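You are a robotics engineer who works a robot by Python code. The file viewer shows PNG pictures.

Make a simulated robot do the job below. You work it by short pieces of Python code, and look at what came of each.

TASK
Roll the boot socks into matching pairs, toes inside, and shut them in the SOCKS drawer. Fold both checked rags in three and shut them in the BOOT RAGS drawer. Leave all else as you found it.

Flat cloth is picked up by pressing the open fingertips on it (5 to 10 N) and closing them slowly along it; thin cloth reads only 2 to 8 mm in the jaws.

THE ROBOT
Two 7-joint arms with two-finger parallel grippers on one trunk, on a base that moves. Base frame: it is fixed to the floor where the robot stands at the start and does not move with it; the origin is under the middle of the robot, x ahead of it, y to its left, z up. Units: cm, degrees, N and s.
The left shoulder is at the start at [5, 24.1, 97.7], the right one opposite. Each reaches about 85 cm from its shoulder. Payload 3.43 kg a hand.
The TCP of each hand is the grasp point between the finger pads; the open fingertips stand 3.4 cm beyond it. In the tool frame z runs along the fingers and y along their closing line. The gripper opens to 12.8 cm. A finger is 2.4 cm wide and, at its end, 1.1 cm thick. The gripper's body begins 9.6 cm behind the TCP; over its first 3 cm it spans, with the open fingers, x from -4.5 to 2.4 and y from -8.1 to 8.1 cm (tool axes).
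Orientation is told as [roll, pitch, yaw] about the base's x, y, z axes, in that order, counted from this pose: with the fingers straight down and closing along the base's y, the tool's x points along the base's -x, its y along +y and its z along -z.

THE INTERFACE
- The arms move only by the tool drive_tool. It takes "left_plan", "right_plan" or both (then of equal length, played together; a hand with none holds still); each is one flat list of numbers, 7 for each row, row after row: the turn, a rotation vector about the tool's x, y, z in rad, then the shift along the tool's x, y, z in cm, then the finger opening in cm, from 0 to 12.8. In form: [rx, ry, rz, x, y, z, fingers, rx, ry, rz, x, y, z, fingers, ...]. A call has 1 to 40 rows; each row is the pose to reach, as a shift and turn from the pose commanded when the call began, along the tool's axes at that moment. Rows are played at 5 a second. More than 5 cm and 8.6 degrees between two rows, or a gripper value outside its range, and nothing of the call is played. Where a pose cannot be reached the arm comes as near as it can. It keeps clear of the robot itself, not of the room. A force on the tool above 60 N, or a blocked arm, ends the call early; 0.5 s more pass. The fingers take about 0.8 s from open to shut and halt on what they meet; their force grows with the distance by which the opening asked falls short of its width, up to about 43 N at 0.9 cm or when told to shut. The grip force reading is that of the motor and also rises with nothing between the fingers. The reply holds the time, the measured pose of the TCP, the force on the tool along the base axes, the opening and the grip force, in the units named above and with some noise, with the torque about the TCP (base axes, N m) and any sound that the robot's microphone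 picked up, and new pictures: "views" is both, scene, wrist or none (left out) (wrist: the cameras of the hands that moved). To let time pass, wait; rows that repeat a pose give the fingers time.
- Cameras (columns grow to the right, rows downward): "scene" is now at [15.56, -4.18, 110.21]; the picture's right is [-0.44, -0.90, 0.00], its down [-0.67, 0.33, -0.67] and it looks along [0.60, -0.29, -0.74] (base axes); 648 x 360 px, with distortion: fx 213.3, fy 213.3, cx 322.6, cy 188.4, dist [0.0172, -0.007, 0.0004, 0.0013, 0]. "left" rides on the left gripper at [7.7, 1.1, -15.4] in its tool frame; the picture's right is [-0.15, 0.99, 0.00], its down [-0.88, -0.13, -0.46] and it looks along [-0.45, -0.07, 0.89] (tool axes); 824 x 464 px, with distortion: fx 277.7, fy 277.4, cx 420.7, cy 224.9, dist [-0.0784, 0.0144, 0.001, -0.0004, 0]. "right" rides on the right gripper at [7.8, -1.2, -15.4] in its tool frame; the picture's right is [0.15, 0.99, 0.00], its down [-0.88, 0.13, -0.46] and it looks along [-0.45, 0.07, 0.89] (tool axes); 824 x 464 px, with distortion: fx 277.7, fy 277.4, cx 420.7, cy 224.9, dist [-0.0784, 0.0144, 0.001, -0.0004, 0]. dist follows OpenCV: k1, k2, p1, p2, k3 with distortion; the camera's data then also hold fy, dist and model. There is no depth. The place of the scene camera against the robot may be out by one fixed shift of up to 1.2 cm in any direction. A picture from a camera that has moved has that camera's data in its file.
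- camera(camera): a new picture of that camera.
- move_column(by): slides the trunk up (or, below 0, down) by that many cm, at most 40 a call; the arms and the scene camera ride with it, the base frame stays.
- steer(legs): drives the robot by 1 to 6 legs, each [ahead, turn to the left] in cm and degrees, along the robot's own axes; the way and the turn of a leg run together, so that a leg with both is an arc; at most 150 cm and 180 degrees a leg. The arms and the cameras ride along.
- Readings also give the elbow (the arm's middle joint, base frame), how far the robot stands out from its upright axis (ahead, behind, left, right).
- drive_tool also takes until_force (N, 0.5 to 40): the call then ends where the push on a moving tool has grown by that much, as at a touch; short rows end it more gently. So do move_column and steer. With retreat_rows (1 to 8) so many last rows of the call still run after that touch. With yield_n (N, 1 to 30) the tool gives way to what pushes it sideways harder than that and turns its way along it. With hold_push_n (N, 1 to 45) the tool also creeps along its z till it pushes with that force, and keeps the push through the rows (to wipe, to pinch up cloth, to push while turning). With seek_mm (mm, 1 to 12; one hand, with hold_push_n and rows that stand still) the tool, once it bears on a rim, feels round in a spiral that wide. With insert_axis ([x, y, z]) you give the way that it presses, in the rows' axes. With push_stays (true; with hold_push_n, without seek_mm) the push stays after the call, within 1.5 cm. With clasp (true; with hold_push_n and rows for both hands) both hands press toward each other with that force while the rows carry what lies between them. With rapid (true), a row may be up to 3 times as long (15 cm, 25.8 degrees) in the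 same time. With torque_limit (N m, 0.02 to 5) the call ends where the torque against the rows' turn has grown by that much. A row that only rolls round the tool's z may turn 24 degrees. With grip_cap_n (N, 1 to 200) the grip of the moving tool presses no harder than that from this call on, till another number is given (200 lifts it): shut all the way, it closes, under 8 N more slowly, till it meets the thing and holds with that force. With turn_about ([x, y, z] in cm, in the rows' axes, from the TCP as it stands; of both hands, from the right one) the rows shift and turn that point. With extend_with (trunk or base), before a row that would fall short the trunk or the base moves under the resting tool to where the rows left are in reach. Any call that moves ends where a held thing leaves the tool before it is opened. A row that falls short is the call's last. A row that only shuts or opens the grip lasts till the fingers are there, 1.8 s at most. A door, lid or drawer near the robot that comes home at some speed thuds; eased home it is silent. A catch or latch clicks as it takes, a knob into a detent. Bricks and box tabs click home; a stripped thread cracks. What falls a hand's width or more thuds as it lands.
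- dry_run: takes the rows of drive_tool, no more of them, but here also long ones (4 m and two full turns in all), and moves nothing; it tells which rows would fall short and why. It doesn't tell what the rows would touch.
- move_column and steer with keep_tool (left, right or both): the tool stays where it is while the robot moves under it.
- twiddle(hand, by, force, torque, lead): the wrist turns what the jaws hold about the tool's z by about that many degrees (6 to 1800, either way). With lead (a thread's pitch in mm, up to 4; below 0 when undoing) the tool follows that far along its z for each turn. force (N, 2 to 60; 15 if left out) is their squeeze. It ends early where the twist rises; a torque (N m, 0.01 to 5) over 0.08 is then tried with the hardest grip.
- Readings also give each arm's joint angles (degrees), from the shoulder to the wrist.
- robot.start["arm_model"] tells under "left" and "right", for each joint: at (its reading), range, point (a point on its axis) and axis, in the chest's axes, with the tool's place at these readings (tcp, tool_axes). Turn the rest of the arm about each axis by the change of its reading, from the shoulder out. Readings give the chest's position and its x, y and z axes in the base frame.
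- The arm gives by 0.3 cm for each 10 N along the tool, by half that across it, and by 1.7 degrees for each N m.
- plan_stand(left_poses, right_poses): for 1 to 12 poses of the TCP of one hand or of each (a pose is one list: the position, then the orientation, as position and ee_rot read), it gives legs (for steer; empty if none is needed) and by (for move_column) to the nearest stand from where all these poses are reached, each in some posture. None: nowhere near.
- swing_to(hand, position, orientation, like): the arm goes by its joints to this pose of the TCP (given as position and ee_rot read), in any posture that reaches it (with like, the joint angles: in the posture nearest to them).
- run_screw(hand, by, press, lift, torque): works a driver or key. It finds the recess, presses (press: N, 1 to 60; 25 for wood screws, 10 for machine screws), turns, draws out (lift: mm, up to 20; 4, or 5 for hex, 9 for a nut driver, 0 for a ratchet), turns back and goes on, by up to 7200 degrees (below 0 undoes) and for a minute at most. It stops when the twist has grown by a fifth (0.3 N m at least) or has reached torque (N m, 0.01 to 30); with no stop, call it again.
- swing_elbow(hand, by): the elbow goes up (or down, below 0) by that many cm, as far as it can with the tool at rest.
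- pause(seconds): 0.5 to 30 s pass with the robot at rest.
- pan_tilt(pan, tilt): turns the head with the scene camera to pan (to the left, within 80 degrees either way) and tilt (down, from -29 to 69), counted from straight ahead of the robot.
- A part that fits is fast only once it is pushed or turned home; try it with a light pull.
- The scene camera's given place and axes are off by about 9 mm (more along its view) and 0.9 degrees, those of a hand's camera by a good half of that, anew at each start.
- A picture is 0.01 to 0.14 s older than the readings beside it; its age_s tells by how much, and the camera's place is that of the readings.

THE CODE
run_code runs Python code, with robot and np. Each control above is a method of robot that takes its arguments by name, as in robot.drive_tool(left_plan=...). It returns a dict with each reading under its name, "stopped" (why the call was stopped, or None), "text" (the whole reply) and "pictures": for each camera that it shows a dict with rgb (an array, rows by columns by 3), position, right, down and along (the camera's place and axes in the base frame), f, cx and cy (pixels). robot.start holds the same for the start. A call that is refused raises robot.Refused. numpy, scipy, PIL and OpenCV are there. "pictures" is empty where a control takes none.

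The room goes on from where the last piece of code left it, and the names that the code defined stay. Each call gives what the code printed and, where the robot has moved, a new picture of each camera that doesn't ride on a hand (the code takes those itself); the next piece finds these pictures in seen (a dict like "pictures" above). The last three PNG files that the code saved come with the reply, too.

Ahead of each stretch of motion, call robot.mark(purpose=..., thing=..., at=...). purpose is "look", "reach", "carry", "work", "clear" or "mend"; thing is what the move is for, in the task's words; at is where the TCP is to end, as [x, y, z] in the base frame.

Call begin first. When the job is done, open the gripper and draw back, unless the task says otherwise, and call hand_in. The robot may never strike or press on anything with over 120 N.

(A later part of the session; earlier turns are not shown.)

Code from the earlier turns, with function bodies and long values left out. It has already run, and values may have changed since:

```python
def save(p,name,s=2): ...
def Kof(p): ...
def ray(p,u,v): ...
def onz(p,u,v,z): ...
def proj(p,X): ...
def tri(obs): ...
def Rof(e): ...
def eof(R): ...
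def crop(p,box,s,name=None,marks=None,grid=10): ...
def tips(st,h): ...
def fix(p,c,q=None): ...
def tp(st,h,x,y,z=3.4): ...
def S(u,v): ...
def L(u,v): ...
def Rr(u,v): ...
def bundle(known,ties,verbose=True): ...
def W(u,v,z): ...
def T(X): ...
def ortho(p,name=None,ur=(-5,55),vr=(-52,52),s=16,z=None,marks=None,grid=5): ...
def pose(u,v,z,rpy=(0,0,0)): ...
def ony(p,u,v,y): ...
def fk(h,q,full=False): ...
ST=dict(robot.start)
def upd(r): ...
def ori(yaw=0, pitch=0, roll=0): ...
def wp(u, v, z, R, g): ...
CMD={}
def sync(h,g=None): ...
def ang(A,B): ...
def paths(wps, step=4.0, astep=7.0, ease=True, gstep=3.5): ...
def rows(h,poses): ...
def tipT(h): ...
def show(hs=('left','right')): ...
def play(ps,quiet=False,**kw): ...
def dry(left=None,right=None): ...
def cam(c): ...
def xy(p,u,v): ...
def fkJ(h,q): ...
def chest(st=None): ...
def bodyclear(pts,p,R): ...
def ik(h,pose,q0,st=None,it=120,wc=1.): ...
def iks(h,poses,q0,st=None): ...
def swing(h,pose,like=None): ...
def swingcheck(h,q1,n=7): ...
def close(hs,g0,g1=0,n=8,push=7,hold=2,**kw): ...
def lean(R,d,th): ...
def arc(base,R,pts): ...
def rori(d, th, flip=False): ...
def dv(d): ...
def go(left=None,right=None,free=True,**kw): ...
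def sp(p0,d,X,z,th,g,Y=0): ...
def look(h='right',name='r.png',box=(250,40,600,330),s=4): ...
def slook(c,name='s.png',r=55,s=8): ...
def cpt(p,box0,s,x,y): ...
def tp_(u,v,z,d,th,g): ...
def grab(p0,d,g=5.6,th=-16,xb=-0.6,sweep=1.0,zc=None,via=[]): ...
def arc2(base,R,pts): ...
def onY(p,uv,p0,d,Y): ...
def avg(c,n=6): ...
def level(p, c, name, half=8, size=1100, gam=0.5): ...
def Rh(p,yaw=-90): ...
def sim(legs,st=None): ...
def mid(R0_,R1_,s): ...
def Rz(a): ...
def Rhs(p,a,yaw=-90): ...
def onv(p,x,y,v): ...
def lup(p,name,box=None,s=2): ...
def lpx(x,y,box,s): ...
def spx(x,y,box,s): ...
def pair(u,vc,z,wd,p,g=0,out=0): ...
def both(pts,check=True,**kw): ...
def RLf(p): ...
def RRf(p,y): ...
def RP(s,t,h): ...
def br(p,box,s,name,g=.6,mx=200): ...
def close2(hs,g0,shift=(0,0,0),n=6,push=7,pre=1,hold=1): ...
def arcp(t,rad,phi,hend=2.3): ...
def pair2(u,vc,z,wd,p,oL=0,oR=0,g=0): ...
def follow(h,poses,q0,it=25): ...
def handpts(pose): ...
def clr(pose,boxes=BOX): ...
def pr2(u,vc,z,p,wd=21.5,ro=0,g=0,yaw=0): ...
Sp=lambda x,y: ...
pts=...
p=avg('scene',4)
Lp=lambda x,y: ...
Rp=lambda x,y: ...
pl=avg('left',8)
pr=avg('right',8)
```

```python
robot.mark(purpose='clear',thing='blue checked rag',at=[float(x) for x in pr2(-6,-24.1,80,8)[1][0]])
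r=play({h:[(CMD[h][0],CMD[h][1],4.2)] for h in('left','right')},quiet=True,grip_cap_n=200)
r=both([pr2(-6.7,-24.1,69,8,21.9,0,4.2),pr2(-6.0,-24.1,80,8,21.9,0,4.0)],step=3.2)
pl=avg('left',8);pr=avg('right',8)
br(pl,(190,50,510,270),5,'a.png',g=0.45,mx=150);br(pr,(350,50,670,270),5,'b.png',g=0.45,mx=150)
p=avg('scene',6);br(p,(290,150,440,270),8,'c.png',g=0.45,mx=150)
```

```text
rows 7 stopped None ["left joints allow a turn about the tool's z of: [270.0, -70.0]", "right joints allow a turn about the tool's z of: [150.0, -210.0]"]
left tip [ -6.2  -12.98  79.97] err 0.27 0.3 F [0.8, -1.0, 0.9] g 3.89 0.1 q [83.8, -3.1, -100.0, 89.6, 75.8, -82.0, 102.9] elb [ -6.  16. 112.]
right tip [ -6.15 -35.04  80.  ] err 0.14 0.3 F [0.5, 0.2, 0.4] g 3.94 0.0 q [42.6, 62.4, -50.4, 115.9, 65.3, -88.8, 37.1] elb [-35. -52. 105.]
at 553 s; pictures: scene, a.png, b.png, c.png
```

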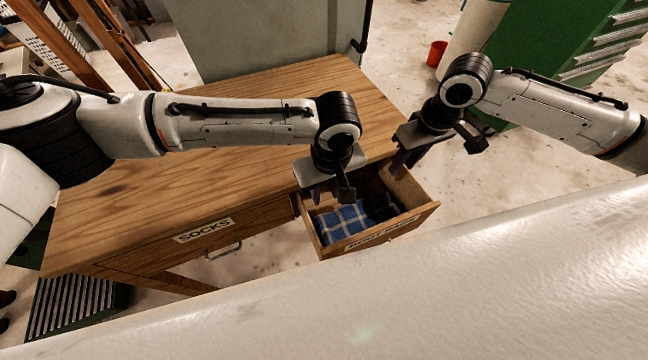

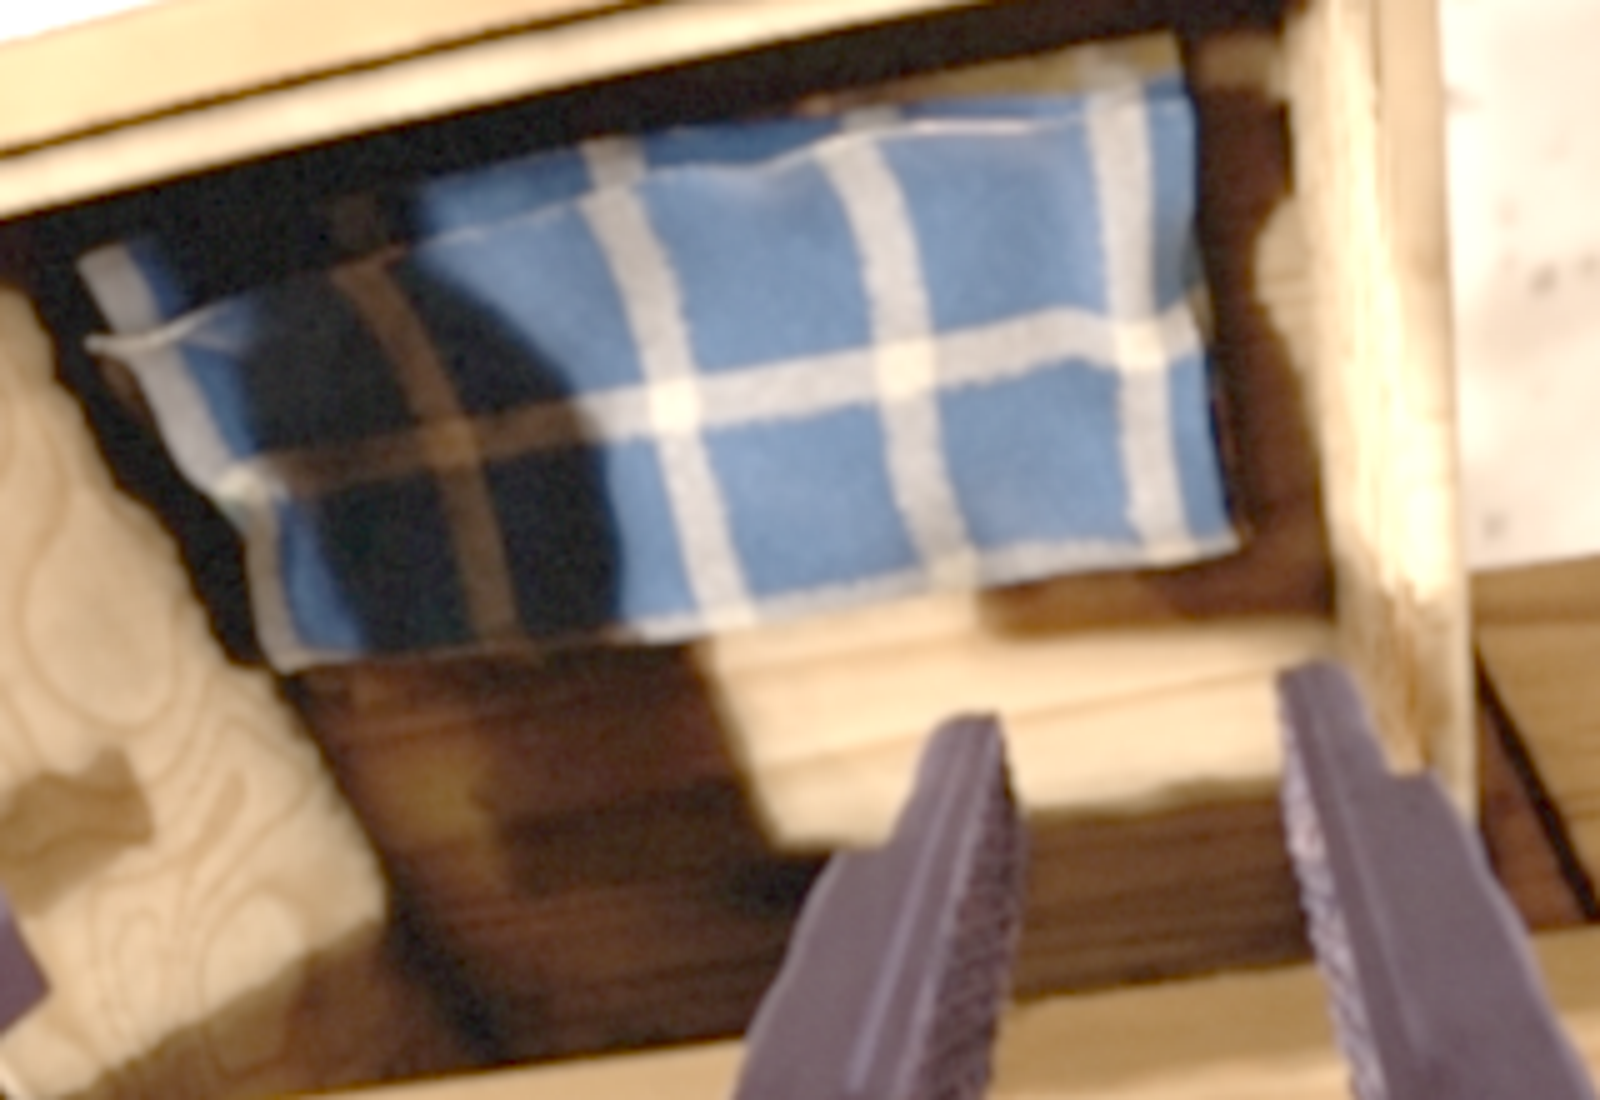

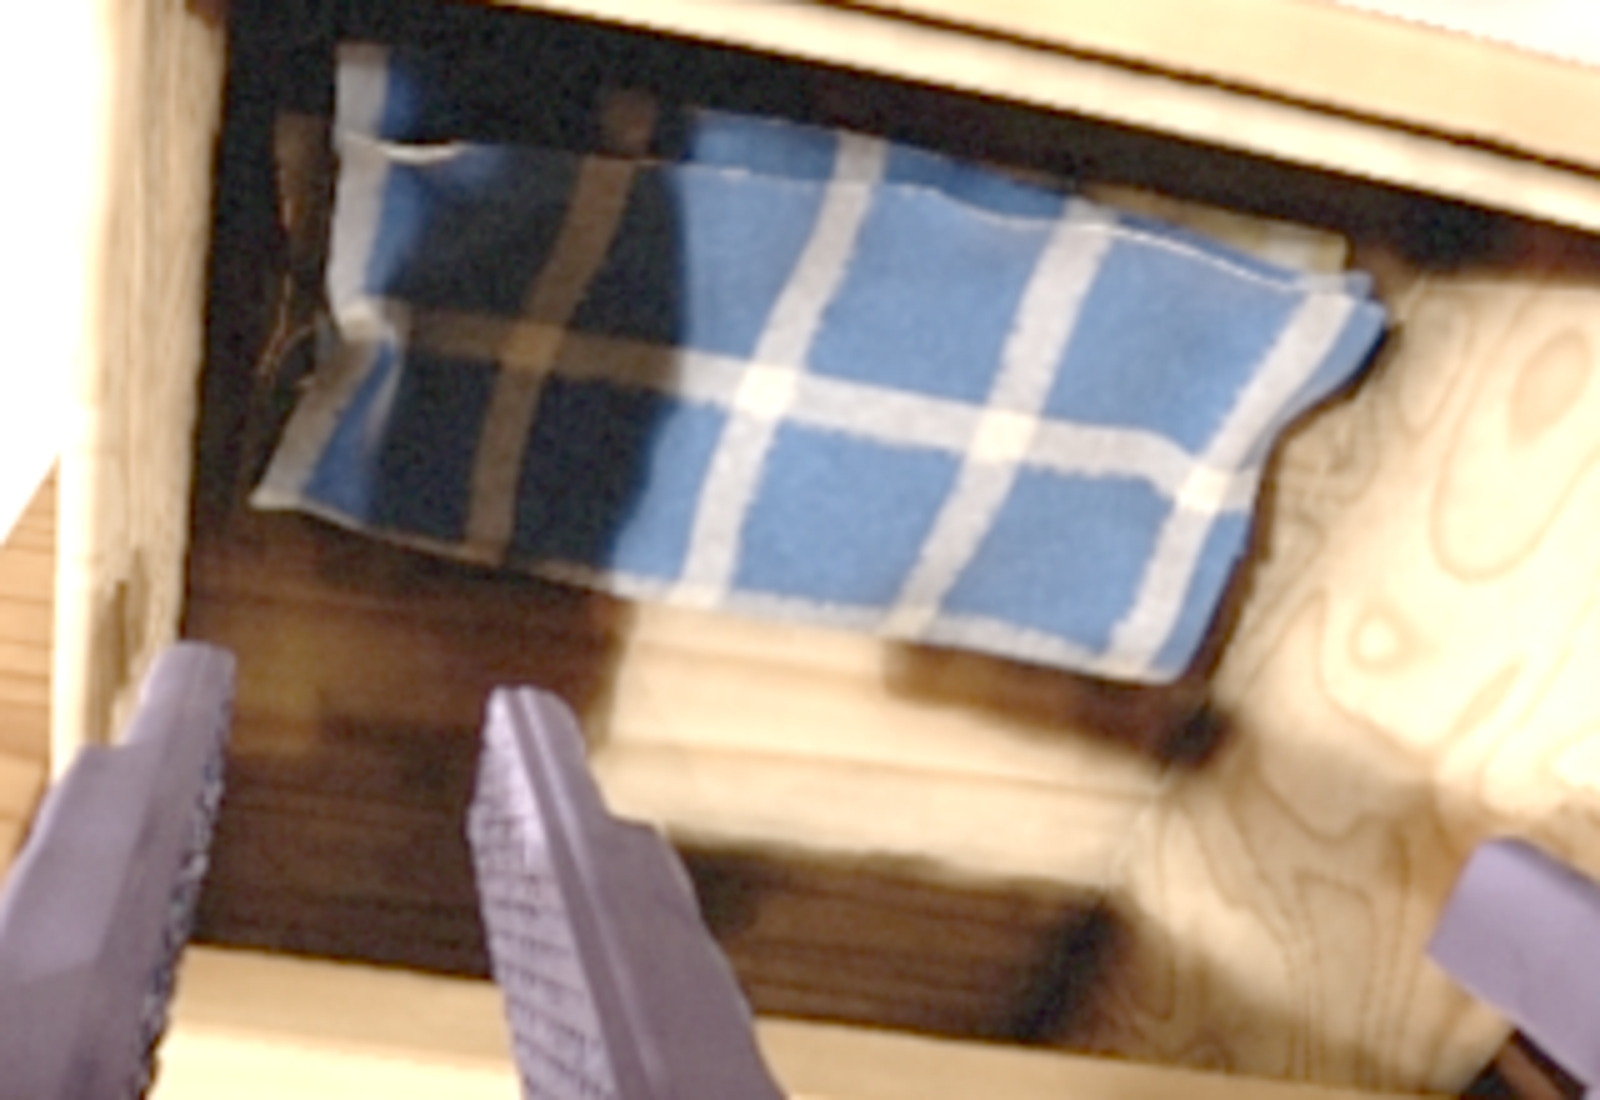

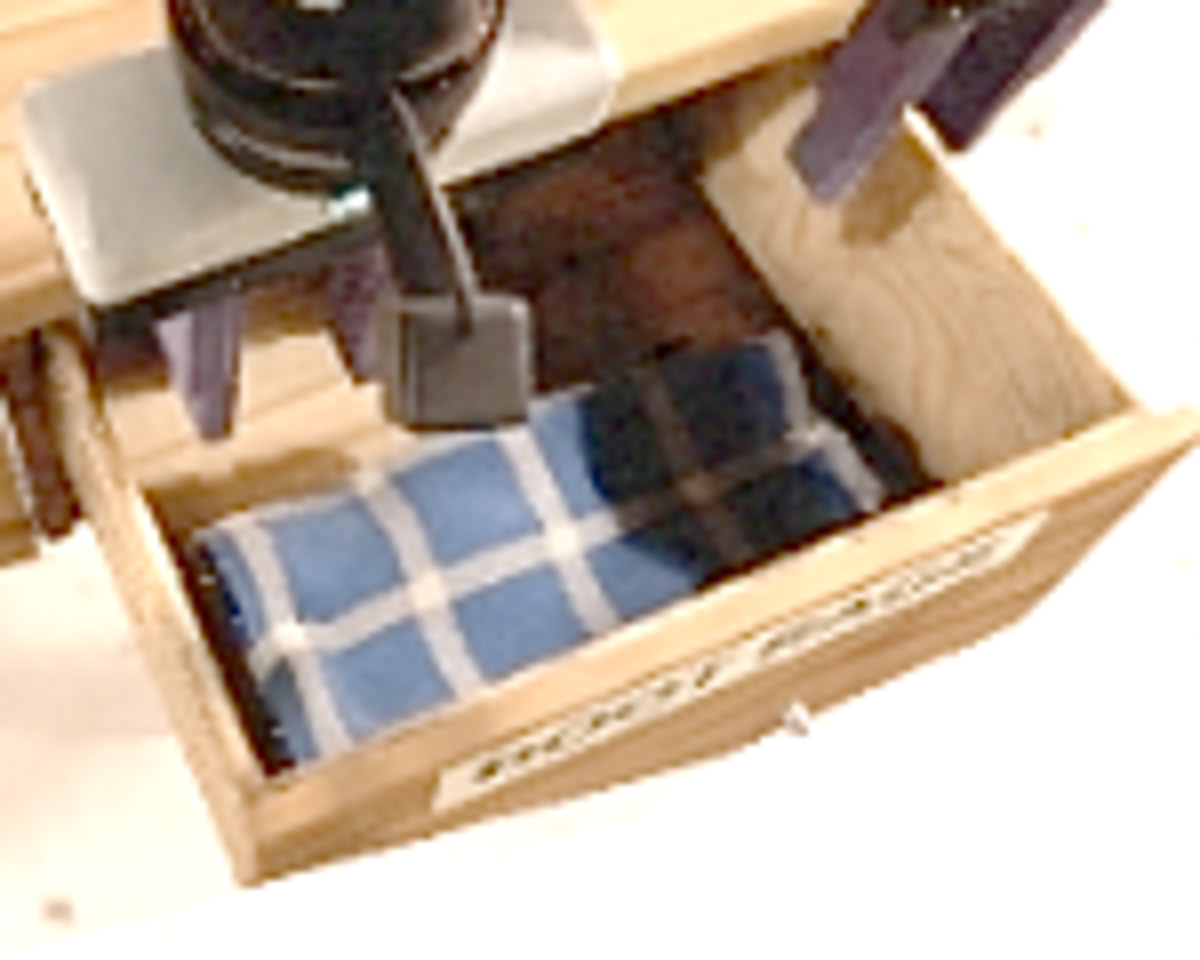

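```python
Lp=lambda x,y:(pl,190+x/5-.4,50+y/5-.4)
Rp=lambda x,y:(pr,350+x/5-.4,50+y/5-.4)
for n_,ob in [('mid r',[Lp(450,440),Rp(533,345)]),('mid c',[Lp(675,405),Rp(768,390)]),('mid l',[Lp(905,370),Rp(1005,435)]),('mid ll',[Lp(1140,345),Rp(1205,485)]),('mid rr',[Lp(245,490),Rp(365,320)]),('near c',[Lp(612,143),Rp(862,137)]),('flap c',[Lp(612,190),Rp(850,182)]),('far c',[Lp(728,625),Rp(695,605)]),('near right',[Lp(80,262),Rp(338,45)]),('flap right',[Lp(88,345),Rp(345,137)]),('far right',[Lp(283,670),Rp(252,500)]),('near left',[Lp(1182,78),Rp(1370,275)]),('flap left',[Lp(1192,100),Rp(1388,310)]),('far left',[Lp(1240,545),Rp(1175,680)])]:
    X,e=tri(ob);print(n_,T(X).round(1),e)
```

```text
mid r [ -8.2 -31.1  61.3] [0.04, 0.04]
mid c [ -8.1 -24.8  61.6] [0.01, 0.01]
mid l [ -8.2 -18.5  62.4] [0.03, 0.03]
mid ll [ -7.9 -12.6  62.6] [0.04, 0.04]
mid rr [ -8.7 -35.5  63.8] [0.04, 0.04]
near c [-14.4 -24.2  61.4] [0.01, 0.01]
flap c [-13.4 -24.4  62. ] [0.01, 0.01]
far c [ -2.1 -25.2  62.1] [0.02, 0.02]
near right [-14.5 -37.   63.4] [0.02, 0.02]
flap right [-12.8 -36.6  65.2] [0.04, 0.04]
far right [ -3.4 -37.8  62.8] [0.05, 0.05]
near left [-13.6 -10.7  62.3] [0.11, 0.11]
flap left [-13.1 -10.6  63.4] [0.0, 0.0]
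far left [ -2.3 -10.9  62.7] [0.02, 0.02]
at 553 s; pictures: none, as the robot has not moved
```

```python
sync('left');sync('right')
RP=ori(0,24)
wl=[wp(-13,-17,81.5,ori(0,11),2),wp(-21.5,-22,79,ori(0,14),0),wp(-22.2,-24,73,ori(0,20),0),wp(-20.8,-24,69.5,RP,0)]
wr=[wp(-3,-39,86,ori(0,12),4),wp(3,-41,90,ori(0,16),4),wp(6,-41,92,ori(0,18),4),wp(7,-41,92.5,ori(0,18),4)]
ps=paths({'left':wl+[wp(-0.5,-24,69.5,RP,0)],'right':wr+[wr[-1]]})
r=robot.dry_run(left_plan=rows('left',ps['left']),right_plan=rows('right',ps['right']));print(len(ps['left']),r['text'])
o=follow('left',ps['left'],np.array(ST['left_joint angles']))
for x,P_ in list(zip(o,ps['left']))[::2]: print('   ',x[0].round(0),'%.1f %.1f %.1f'%x[1:4],x[4].round(0),'clr %.1f'%clr(P_,[((-18.4,-16),(-42.3,-5.8),(58,76.6)),((0.3,55),(-48.6,48.6),(76,80.2))]))
```

```text
14 left hand would fall short: row 4, 5, 6, 7, 8, 9, 10, 11, 12, 13, 14 (row 4: the arm would meet the robot's body; short by 3.0 cm and 1.0 degrees; no clear posture reaches the last pose from here; it does with the tool turned by [-13.0, 4.0, -6.0] degrees about the base axes; with extend_with the robot looks for a place from which the rows are in reach)
    [  84.   -5. -100.   91.   75.  -83.  106.] 0.0 0.0 8.8 [ -6.  15. 112.] clr 6.8
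    [ 83. -15. -99.  91.  73. -88. 116.] 0.0 0.0 4.3 [ -8.  10. 112.] clr 4.8
    [  61.  -22.  -92.   86.   51. -105.  116.] 3.9 4.1 3.6 [-13.   8. 102.] clr 3.5
    [  33.  -22.  -90.   75.   14. -107.  102.] 8.9 8.1 0.5 [-22.   9.  92.] clr 2.7
    [  31.  -22.  -90.   68.    7. -100.   98.] 7.7 6.6 0.0 [-23.   9.  92.] clr 0.0
    [ 43. -22. -90.  63.  19. -93.  97.] 5.9 4.9 2.0 [-19.   8.  95.] clr 0.1
    [ 53. -22. -90.  50.  30. -82.  91.] 6.0 4.8 3.1 [-15.   8.  99.] clr 4.3
at 553 s; pictures: scene
```

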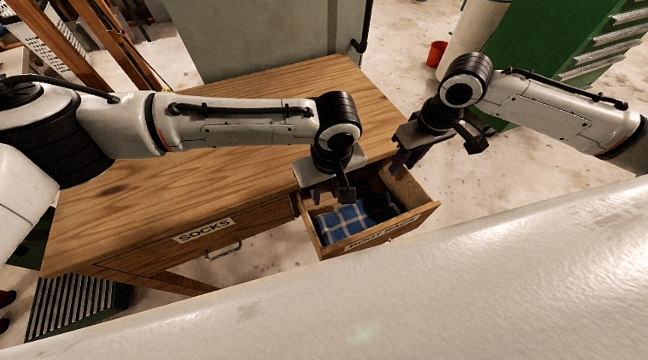

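```python
qn=np.array(ST['right_joint angles'])
B2=[((-18.4,-16),(-42.3,-5.8),(58,76.6)),((0.3,55),(-48.6,48.6),(76,80.2)),((-16,0),(-41,-39.5),(58,75.6)),((-23,-18),(-30,-18),(61,64))]
def cand(ro,yaw,p0,zp=70):
    return [wp(-14,-36,81,ori(yaw/2,6,ro*.55),1.5),wp(-21.3,-32.5,79,ori(yaw,p0-4,ro),0),wp(-22,-28,73.5,ori(yaw,p0,ro),0),wp(-21,-26,zp,ori(yaw,p0+2,ro),0)],[wp(-10,-26,zp,ori(yaw,(p0+26)/2,ro*.7),0),wp(-0.6,-26,zp,ori(yaw*.5,24,ro*.5),0)]
for a in[(22,0,10),(26,0,12),(18,0,8)]:
    w,w2=cand(*a);ps=paths({'right':w+w2})
    r=robot.dry_run(right_plan=rows('right',ps['right']));print(a,len(ps['right']),r['text'])
    o=follow('right',ps['right'],qn)
    for x,P_ in list(zip(o,ps['right']))[1::2]: print('   ',x[0].round(0),'%.1f %.1f %.1f'%x[1:4],x[4].round(0),'clr %.1f'%clr(P_,B2),T(P_[0]+3.4*P_[1][:,2]).round(1))
```

```text
(22, 0, 10) 14 every row is in reach
    [ 37.  77. -48. 122.  78. -77.  33.] 0.0 0.0 24.5 [-41. -54. 110.] clr 5.0 [-11.2 -35.8  80.9]
    [ 25.  97. -51. 129.  94. -53.  21.] 0.0 0.0 25.5 [-47. -54. 118.] clr 3.3 [-18.9 -34.7  80.2]
    [ 19.  96. -58. 134.  83. -39.  28.] 0.0 0.0 20.6 [-46. -54. 117.] clr 2.2 [-21.8 -29.9  76.2]
    [ 14.  83. -63. 130.  56. -37.  46.] 0.0 0.0 16.9 [-45. -54. 110.] clr 1.3 [-20.8 -26.   70. ]
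    [ 20.  71. -59. 125.  52. -49.  48.] 0.0 0.0 16.2 [-42. -53. 105.] clr 0.2 [-13.1 -25.9  70. ]
    [ 27.  60. -58. 116.  48. -56.  47.] 0.0 0.0 17.4 [-37. -50. 101.] clr 4.2 [ -4.9 -26.   70. ]
    [ 31.  54. -58. 110.  45. -58.  46.] 0.0 0.0 19.0 [-35. -49.  99.] clr 2.4 [ -0.6 -26.   70. ]
(26, 0, 12) 14 every row is in reach
    [ 36.  77. -47. 121.  79. -77.  32.] 0.0 0.0 24.9 [-41. -54. 110.] clr 4.9 [-11.  -35.7  80.9]
    [ 24.  99. -51. 127. 100. -50.  16.] 0.0 0.0 25.6 [-47. -54. 119.] clr 3.3 [-18.6 -34.9  80.3]
    [ 18.  99. -60. 132.  93. -33.  18.] 0.0 0.0 21.3 [-47. -54. 119.] clr 2.2 [-21.8 -30.   76.4]
    [ 13.  85. -64. 128.  62. -28.  40.] 0.0 0.0 17.4 [-45. -54. 111.] clr 1.3 [-20.9 -26.   70. ]
    [ 19.  73. -59. 124.  55. -42.  46.] 0.0 0.0 16.9 [-42. -53. 106.] clr 0.0 [-13.2 -25.9  70. ]
    [ 26.  61. -58. 115.  50. -52.  46.] 0.0 0.0 17.8 [-38. -51. 101.] clr 3.6 [ -5. -26.  70.]
    [ 30.  55. -58. 109.  47. -55.  45.] 0.0 0.0 19.4 [-35. -49. 100.] clr 2.4 [ -0.6 -26.   70. ]
(18, 0, 8) 14 every row is in reach
    [ 38.  76. -49. 122.  77. -79.  34.] 0.0 0.0 24.1 [-40. -54. 109.] clr 5.1 [-11.2 -35.8  80.9]
    [ 28.  95. -51. 130.  89. -59.  27.] 0.0 0.0 24.6 [-46. -54. 117.] clr 3.4 [-18.9 -34.7  80.2]
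    [ 21.  93. -57. 135.  77. -48.  35.] 0.0 0.0 20.0 [-46. -54. 116.] clr 2.2 [-21.8 -29.9  76.2]
    [ 16.  80. -62. 132.  53. -45.  49.] 0.0 0.0 16.4 [-44. -54. 109.] clr 1.3 [-20.8 -26.   70. ]
    [ 22.  69. -59. 126.  50. -55.  50.] 0.0 0.0 15.5 [-41. -52. 104.] clr 0.5 [-13.1 -25.9  70. ]
    [ 28.  58. -58. 116.  45. -60.  48.] 0.0 0.0 16.9 [-37. -50. 100.] clr 4.9 [ -4.9 -26.   70. ]
    [ 31.  53. -59. 111.  42. -60.  47.] 0.0 0.0 18.7 [-35. -48.  99.] clr 2.4 [ -0.6 -26.   70. ]
at 553 s; pictures: scene
```

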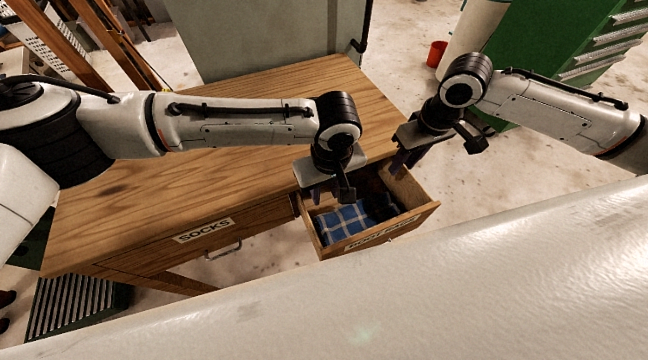

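```python
w,w2=cand(22,0,10)
wl=[wp(-4,-7,86,ori(0,8),4),wp(-1,3,91,ori(0,8),4.5),wp(1,10,94,ori(0,8),5),wp(2,13,95,ori(0,8),5)]
robot.mark(purpose='reach',thing='BOOT RAGS drawer',at=[float(x) for x in w[-1][0]])
r=both(list(zip(wl,w)),step=3.2)
pr=avg('right',4);save(pr,'r.png',2)
p=avg('scene',6);br(p,(280,130,470,290),7,'c.png',g=0.55,mx=200)
```

```text
rows 12 stopped None ["left joints allow a turn about the tool's z of: [250.0, -90.0]", "right joints allow a turn about the tool's z of: [130.0, -220.0]"]
left tip [ 1.97 12.99 95.01] err 0.03 0.1 F [-1.8, -2.1, 1.1] g 5.0 0.1 q [98.7, 45.9, -88.7, 114.8, 91.0, -92.5, 76.9] elb [-10.  42. 119.]
right tip [-20.95 -25.93  70.01] err 0.08 0.2 F [-0.8, 1.8, 0.2] g 0.0 33.7 q [13.8, 82.8, -62.9, 130.3, 56.9, -36.2, 45.2] elb [-45. -54. 110.]
at 556 s; pictures: scene, r.png, c.png
```

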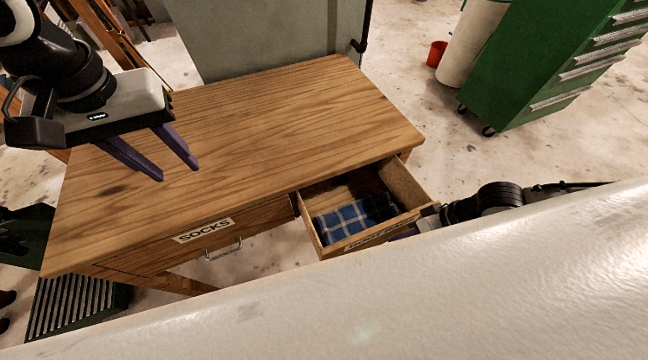

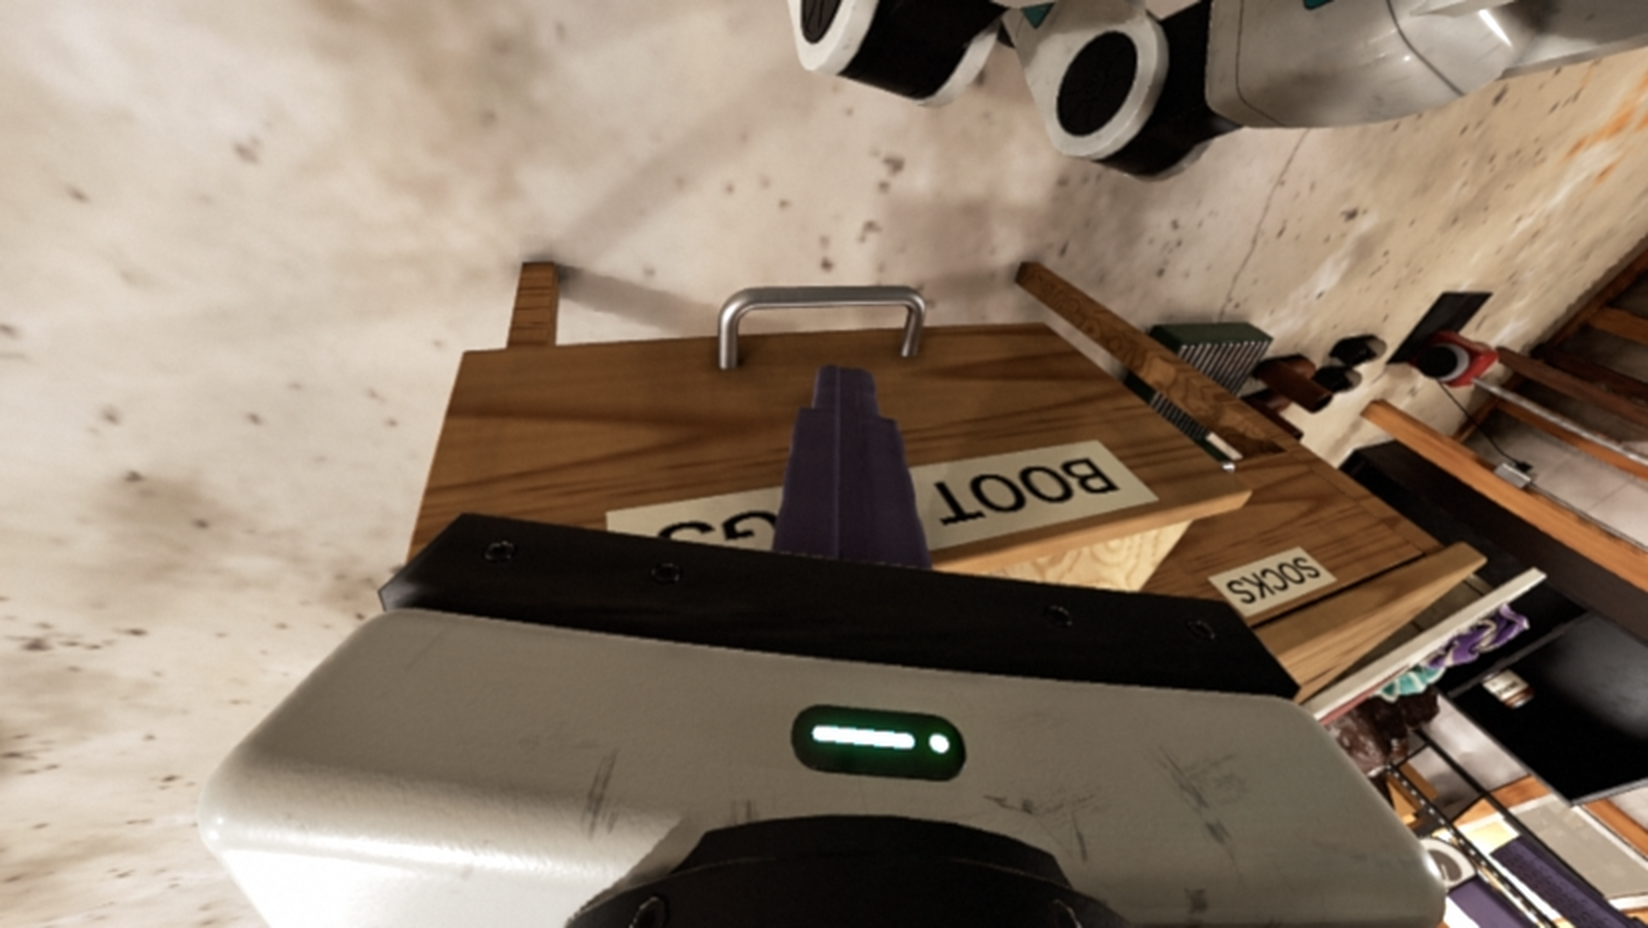

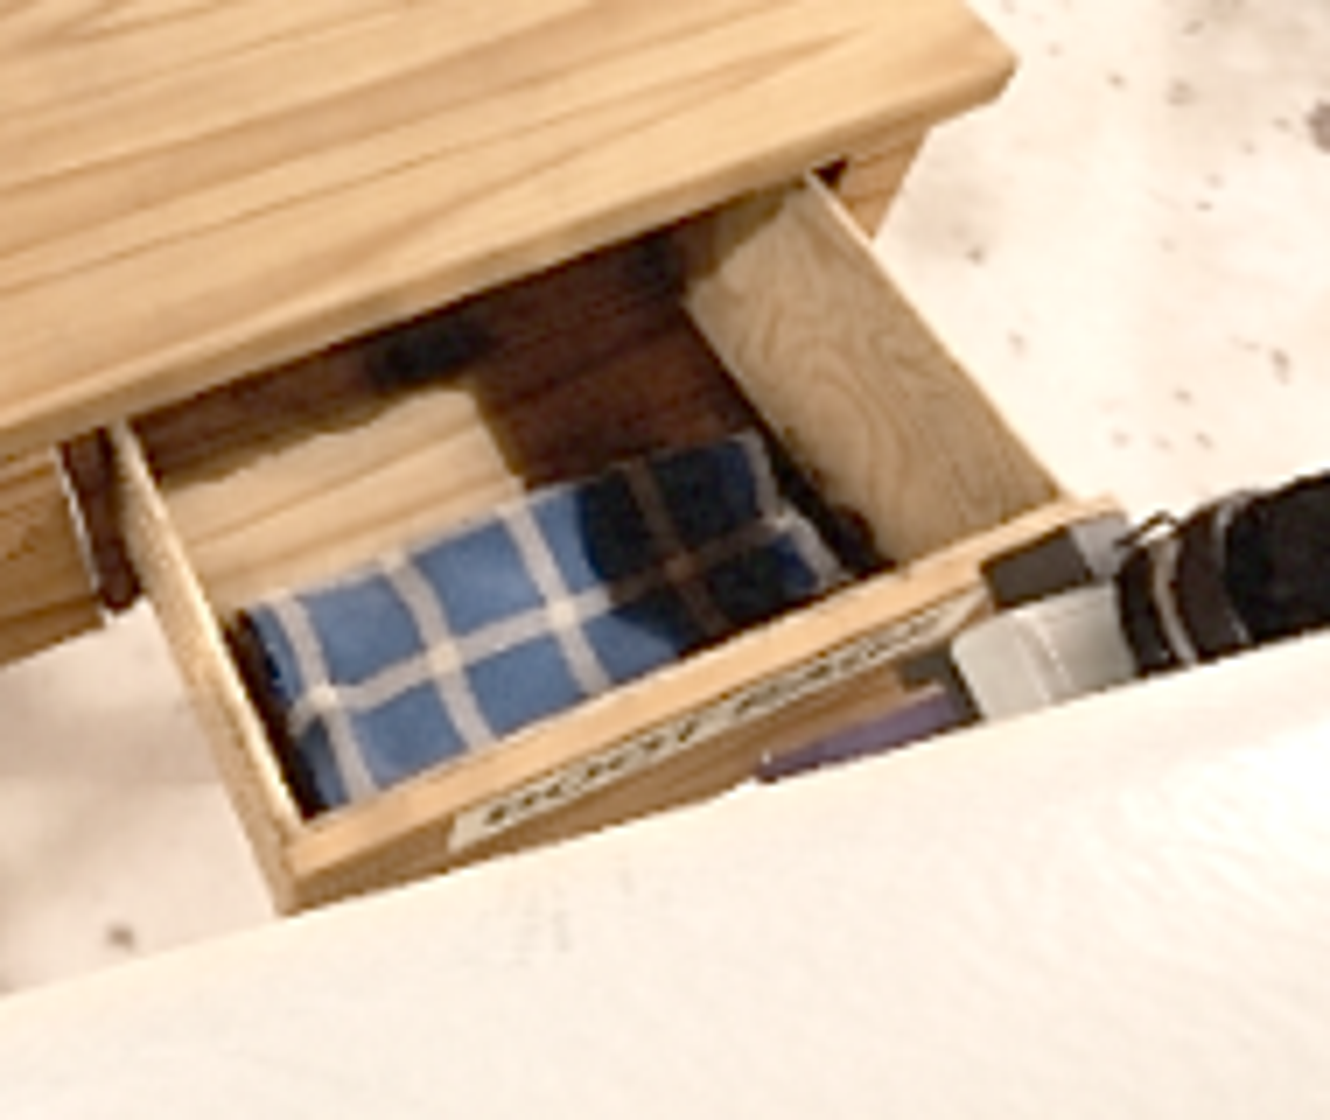

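```python
RE=ori(0,26,11)
robot.mark(purpose='work',thing='BOOT RAGS drawer',at=[float(x) for x in wp(-0.5,-26,70,RE,0)[0]])
r=go(right=[wp(-11,-26,70,ori(0,19,16),0),wp(-2.6,-26,70,RE,0)],step=1.7,free=False)
if not r['stopped'] and np.linalg.norm(ST['right_contact_force'])<20:
    r=go(right=[wp(0.4,-26,70,RE,0)],step=0.45,free=False,ease=False,until_force=9)
    print(r['text'])
pr=avg('right',4);save(pr,'r.png',2)
```

```text
rows 12 stopped None ["right joints allow a turn about the tool's z of: [180.0, -280.0]"]
right tip [ -3.31 -25.89  69.74] err 0.66 1.6 F [-10.7, 4.8, -1.7] g 0.0 33.2 q [28.6, 57.7, -60.5, 114.7, 41.4, -55.2, 50.8] elb [-37. -50. 100.]
rows 7 stopped None ["right joints allow a turn about the tool's z of: [180.0, -280.0]", 'heard: click']
right tip [ -0.59 -25.9   69.75] err 0.92 1.8 F [-15.9, 4.8, 1.0] g 0.0 33.0 q [31.8, 54.0, -60.3, 109.4, 44.4, -56.3, 47.2] elb [-35. -49. 100.]
clock: 560.2
left_position: [52.59, -10.49, 98.46]
left_ee_rot: [0.1, -8.0, -15.9]
left_contact_force: [-1.9, -1.6, 0.7]
left_wrist_torque: [0.33, -0.41, 0.2]
left_grip_width: 5.0
left_grasp_force: 0.1
left_joint angles: [98.7, 45.7, -88.8, 114.7, 90.9, -92.6, 77.1]
left_elbow: [49.3, 20.3, 119.3]
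right_position: [38.56, -47.5, 72.79]
right_ee_rot: [12.2, -23.7, -20.9]
right_contact_force: [-15.9, 4.8, 1.0]
right_wrist_torque: [0.29, 0.68, -0.02]
right_grip_width: 0.0
right_grasp_force: 33.0
right_joint angles: [31.8, 54.0, -60.3, 109.4, 44.4, -56.3, 47.2]
right_elbow: [0.9, -60.0, 99.6]
right joints allow a turn about the tool's z of: [180.0, -280.0]
trunk travel left (down, up): [-32.8, 7.3]
robot x, y, heading: [5.72, -9.09, -23.9]
stands out: [48.0, 28.0, 51.0, 55.0]
chest position: [5.56, -9.4, 115.73]
chest axes: [[0.9137, -0.4064, 0.0013], [0.4064, 0.9137, 0.0002], [-0.0012, 0.0004, 1.0]]
head pan, tilt: [-16.1, 57.9]
heard: click
at 560 s; pictures: scene, r.png
```

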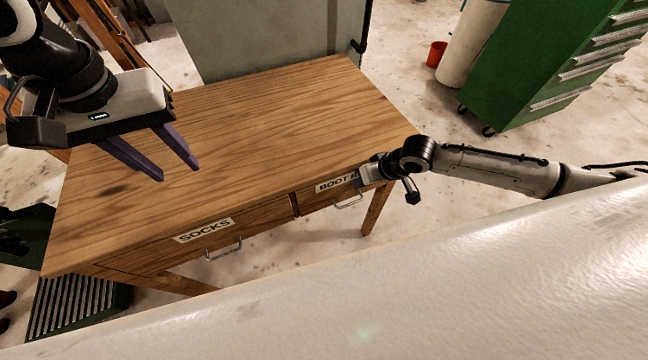

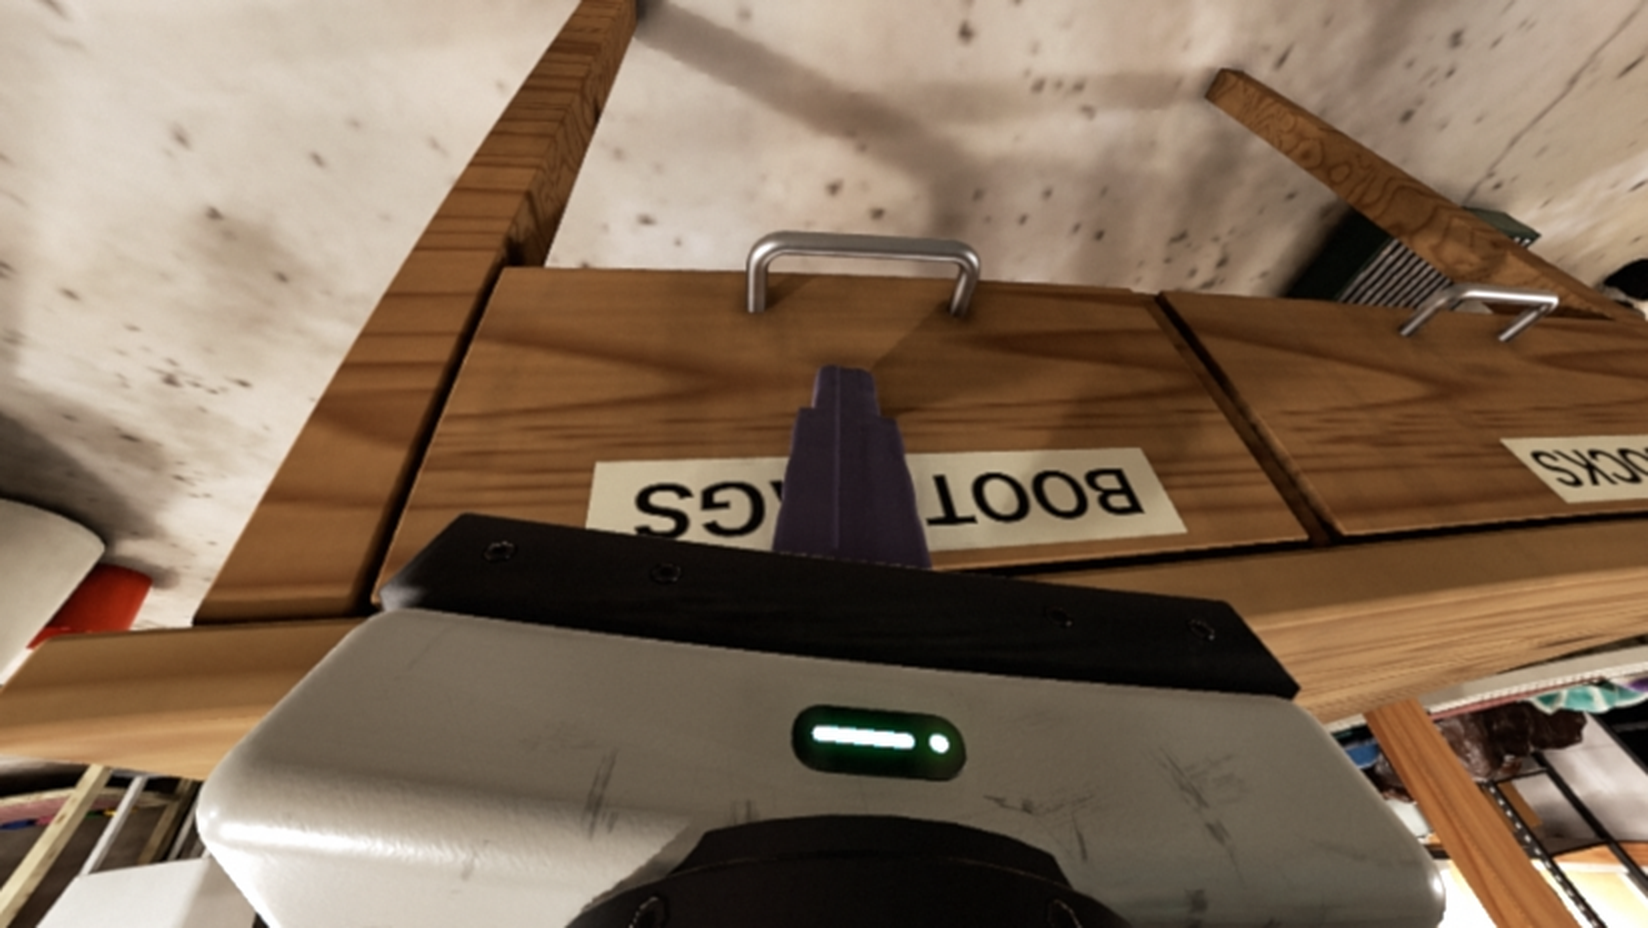

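```python
w=[wp(-5,-27,71,ori(0,22,10),0),wp(-9,-33,79,ori(0,14,8),3),wp(-8,-38,87,ori(0,10,4),5)]
ps=paths({'right':w});print(robot.dry_run(right_plan=rows('right',ps['right']))['text'])
robot.mark(purpose='clear',thing='BOOT RAGS drawer',at=[float(x) for x in w[-1][0]])
r=go(right=w,step=3.2,free=False)
pr=avg('right',4);save(pr,'r.png',2)
p=avg('scene',6);save(p,'s.png',2)
pl=avg('left',4);save(pl,'l.png',2)
```

```text
every row is in reach
rows 10 stopped None ["right joints allow a turn about the tool's z of: [140.0, -200.0]"]
right tip [ -7.95 -38.05  87.01] err 0.09 0.4 F [0.7, 0.0, -1.0] g 5.05 0.0 q [47.1, 75.6, -46.3, 119.3, 80.9, -85.5, 31.3] elb [-39. -54. 110.]
at 563 s; pictures: scene, r.png, s.png, l.png
```

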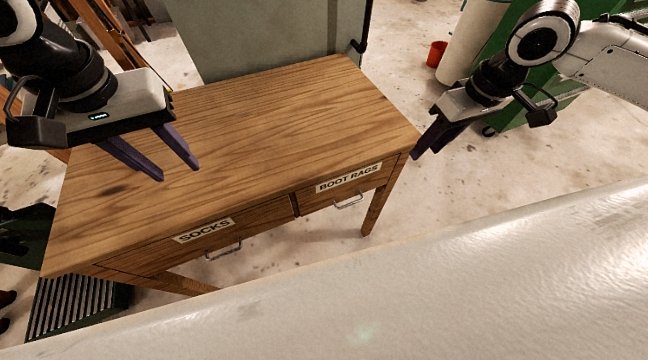

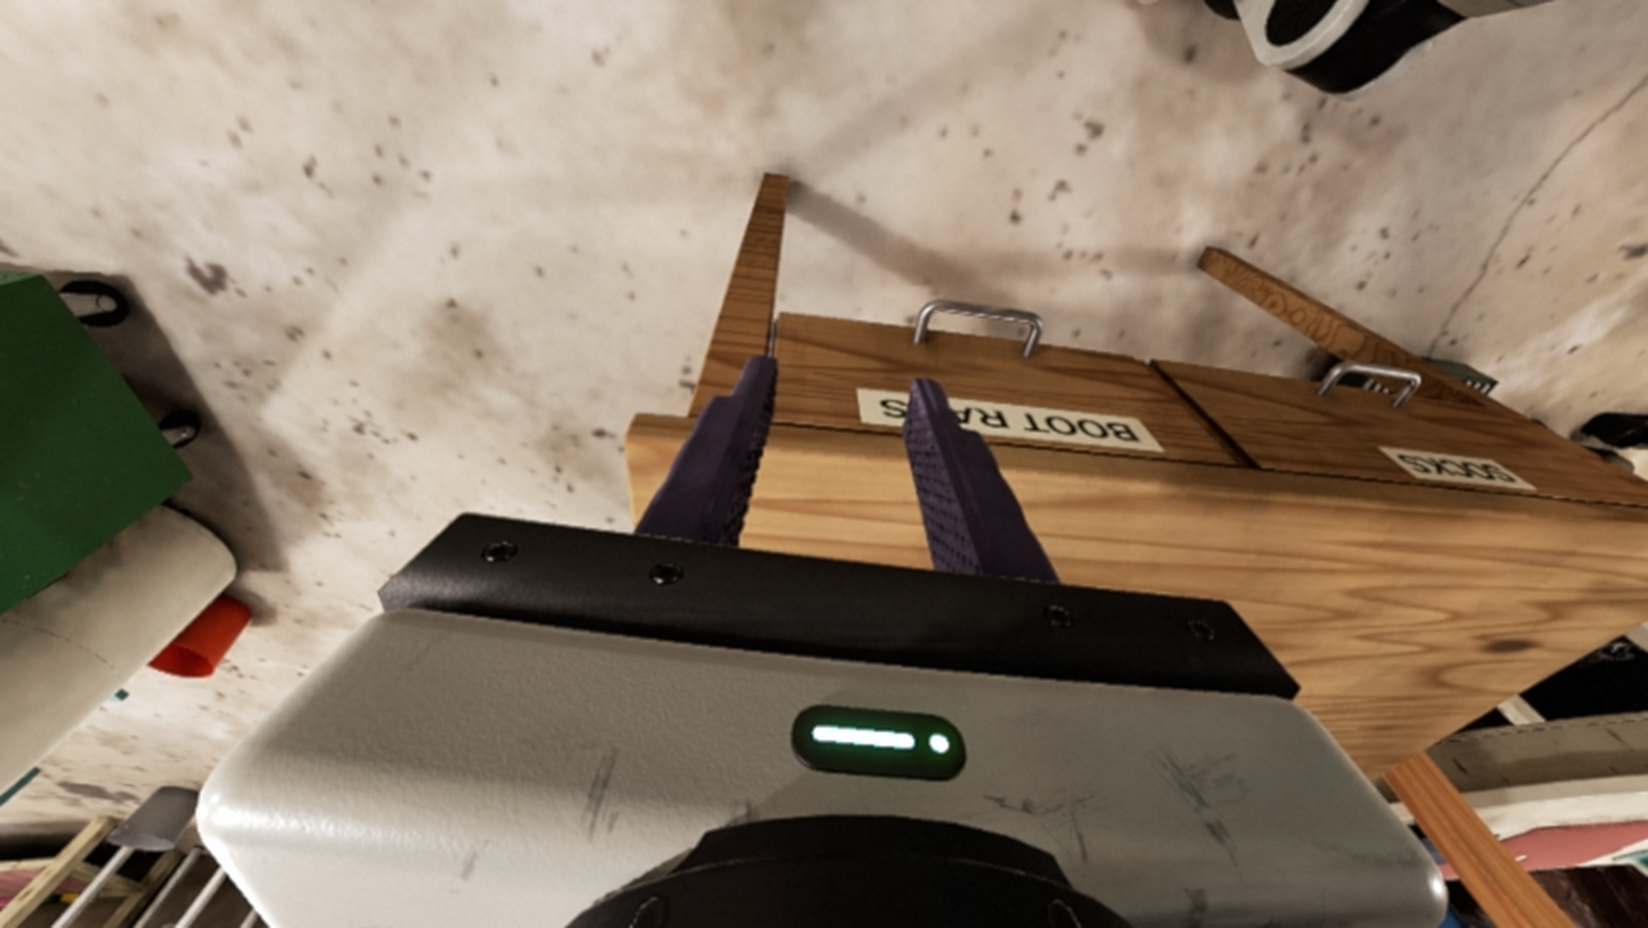

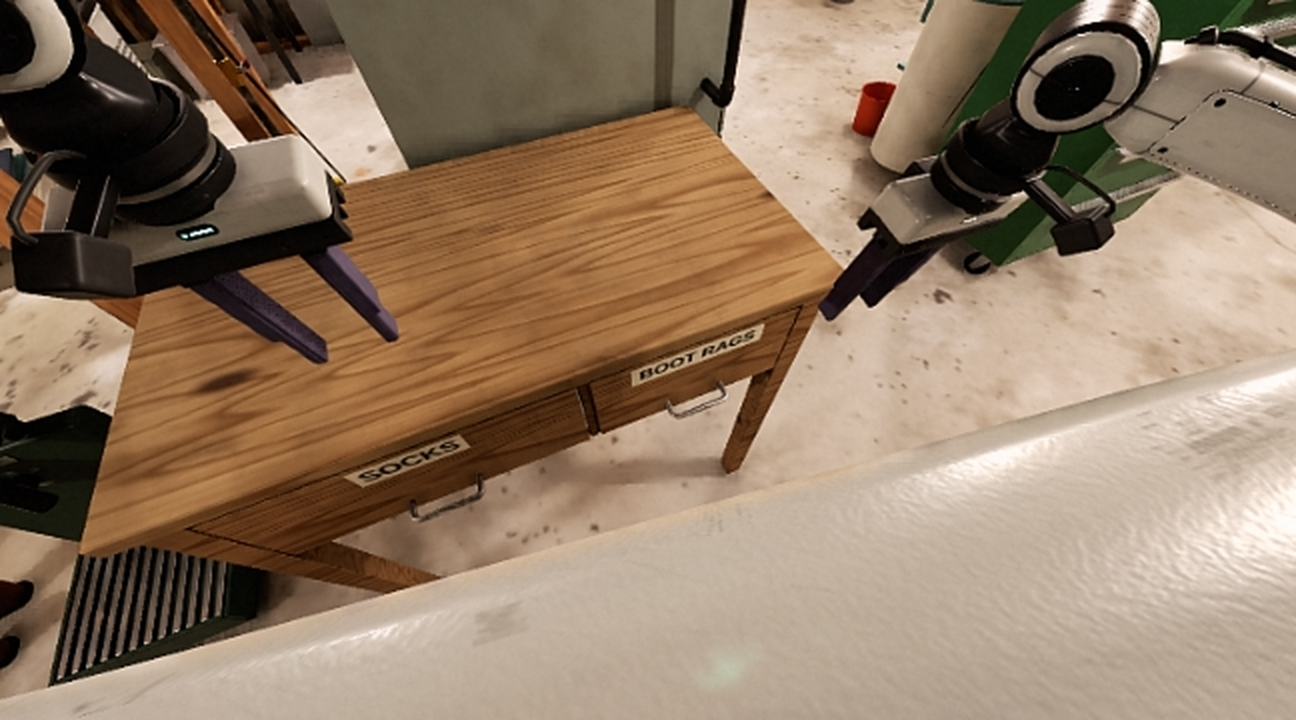

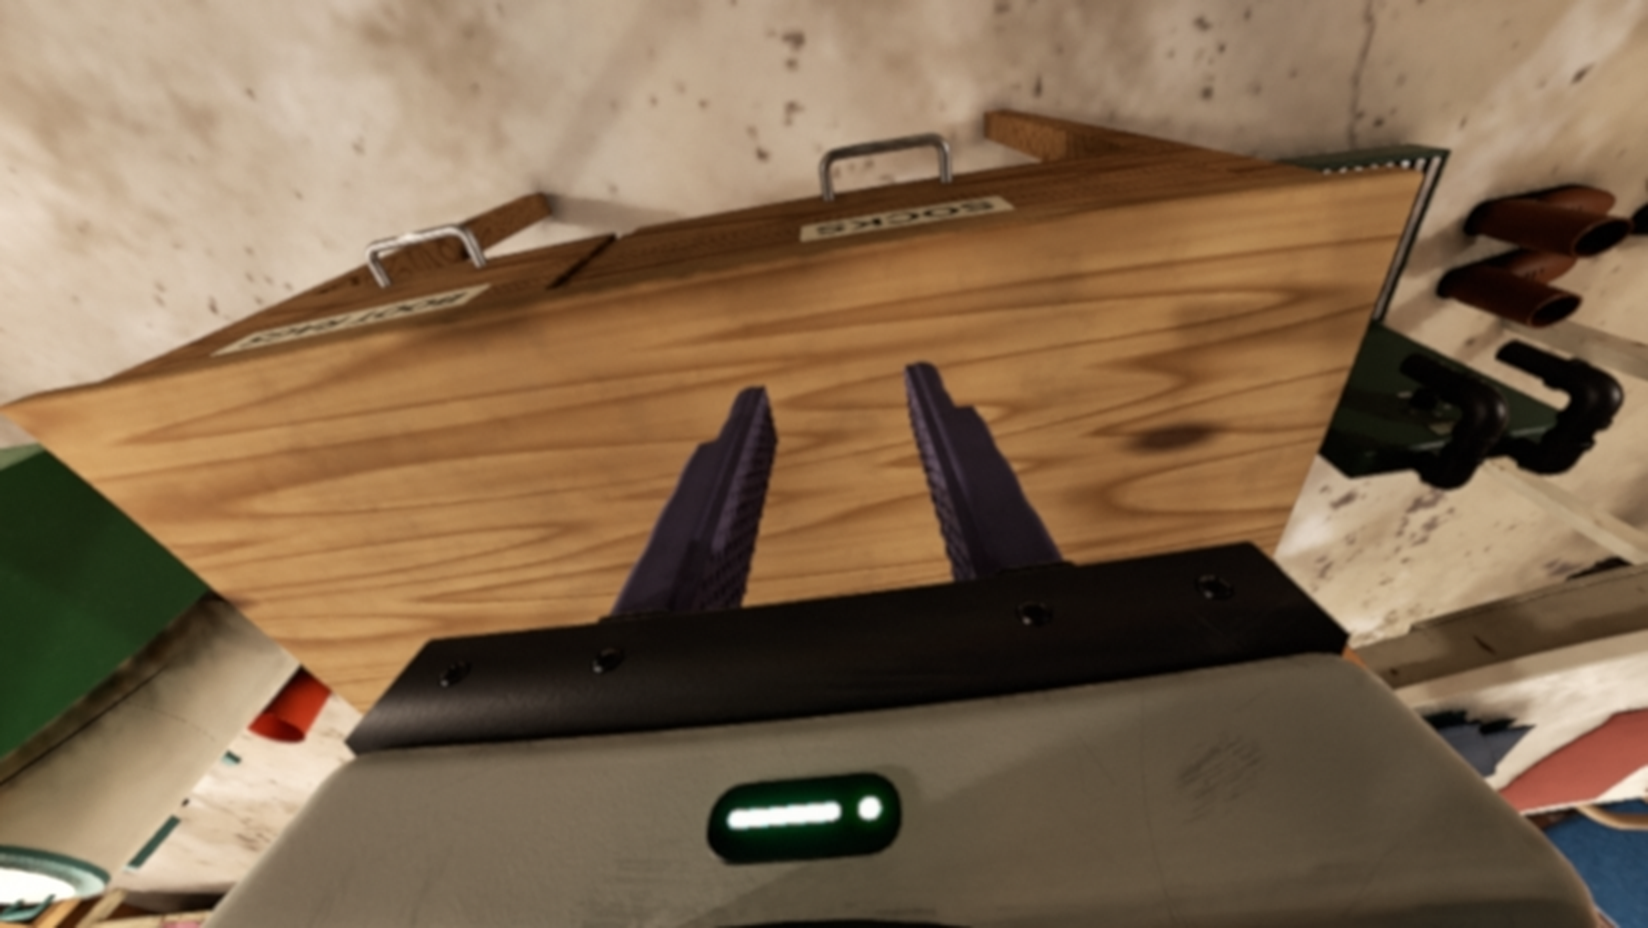

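Request:
hand_in()

```text
Handed in.
```

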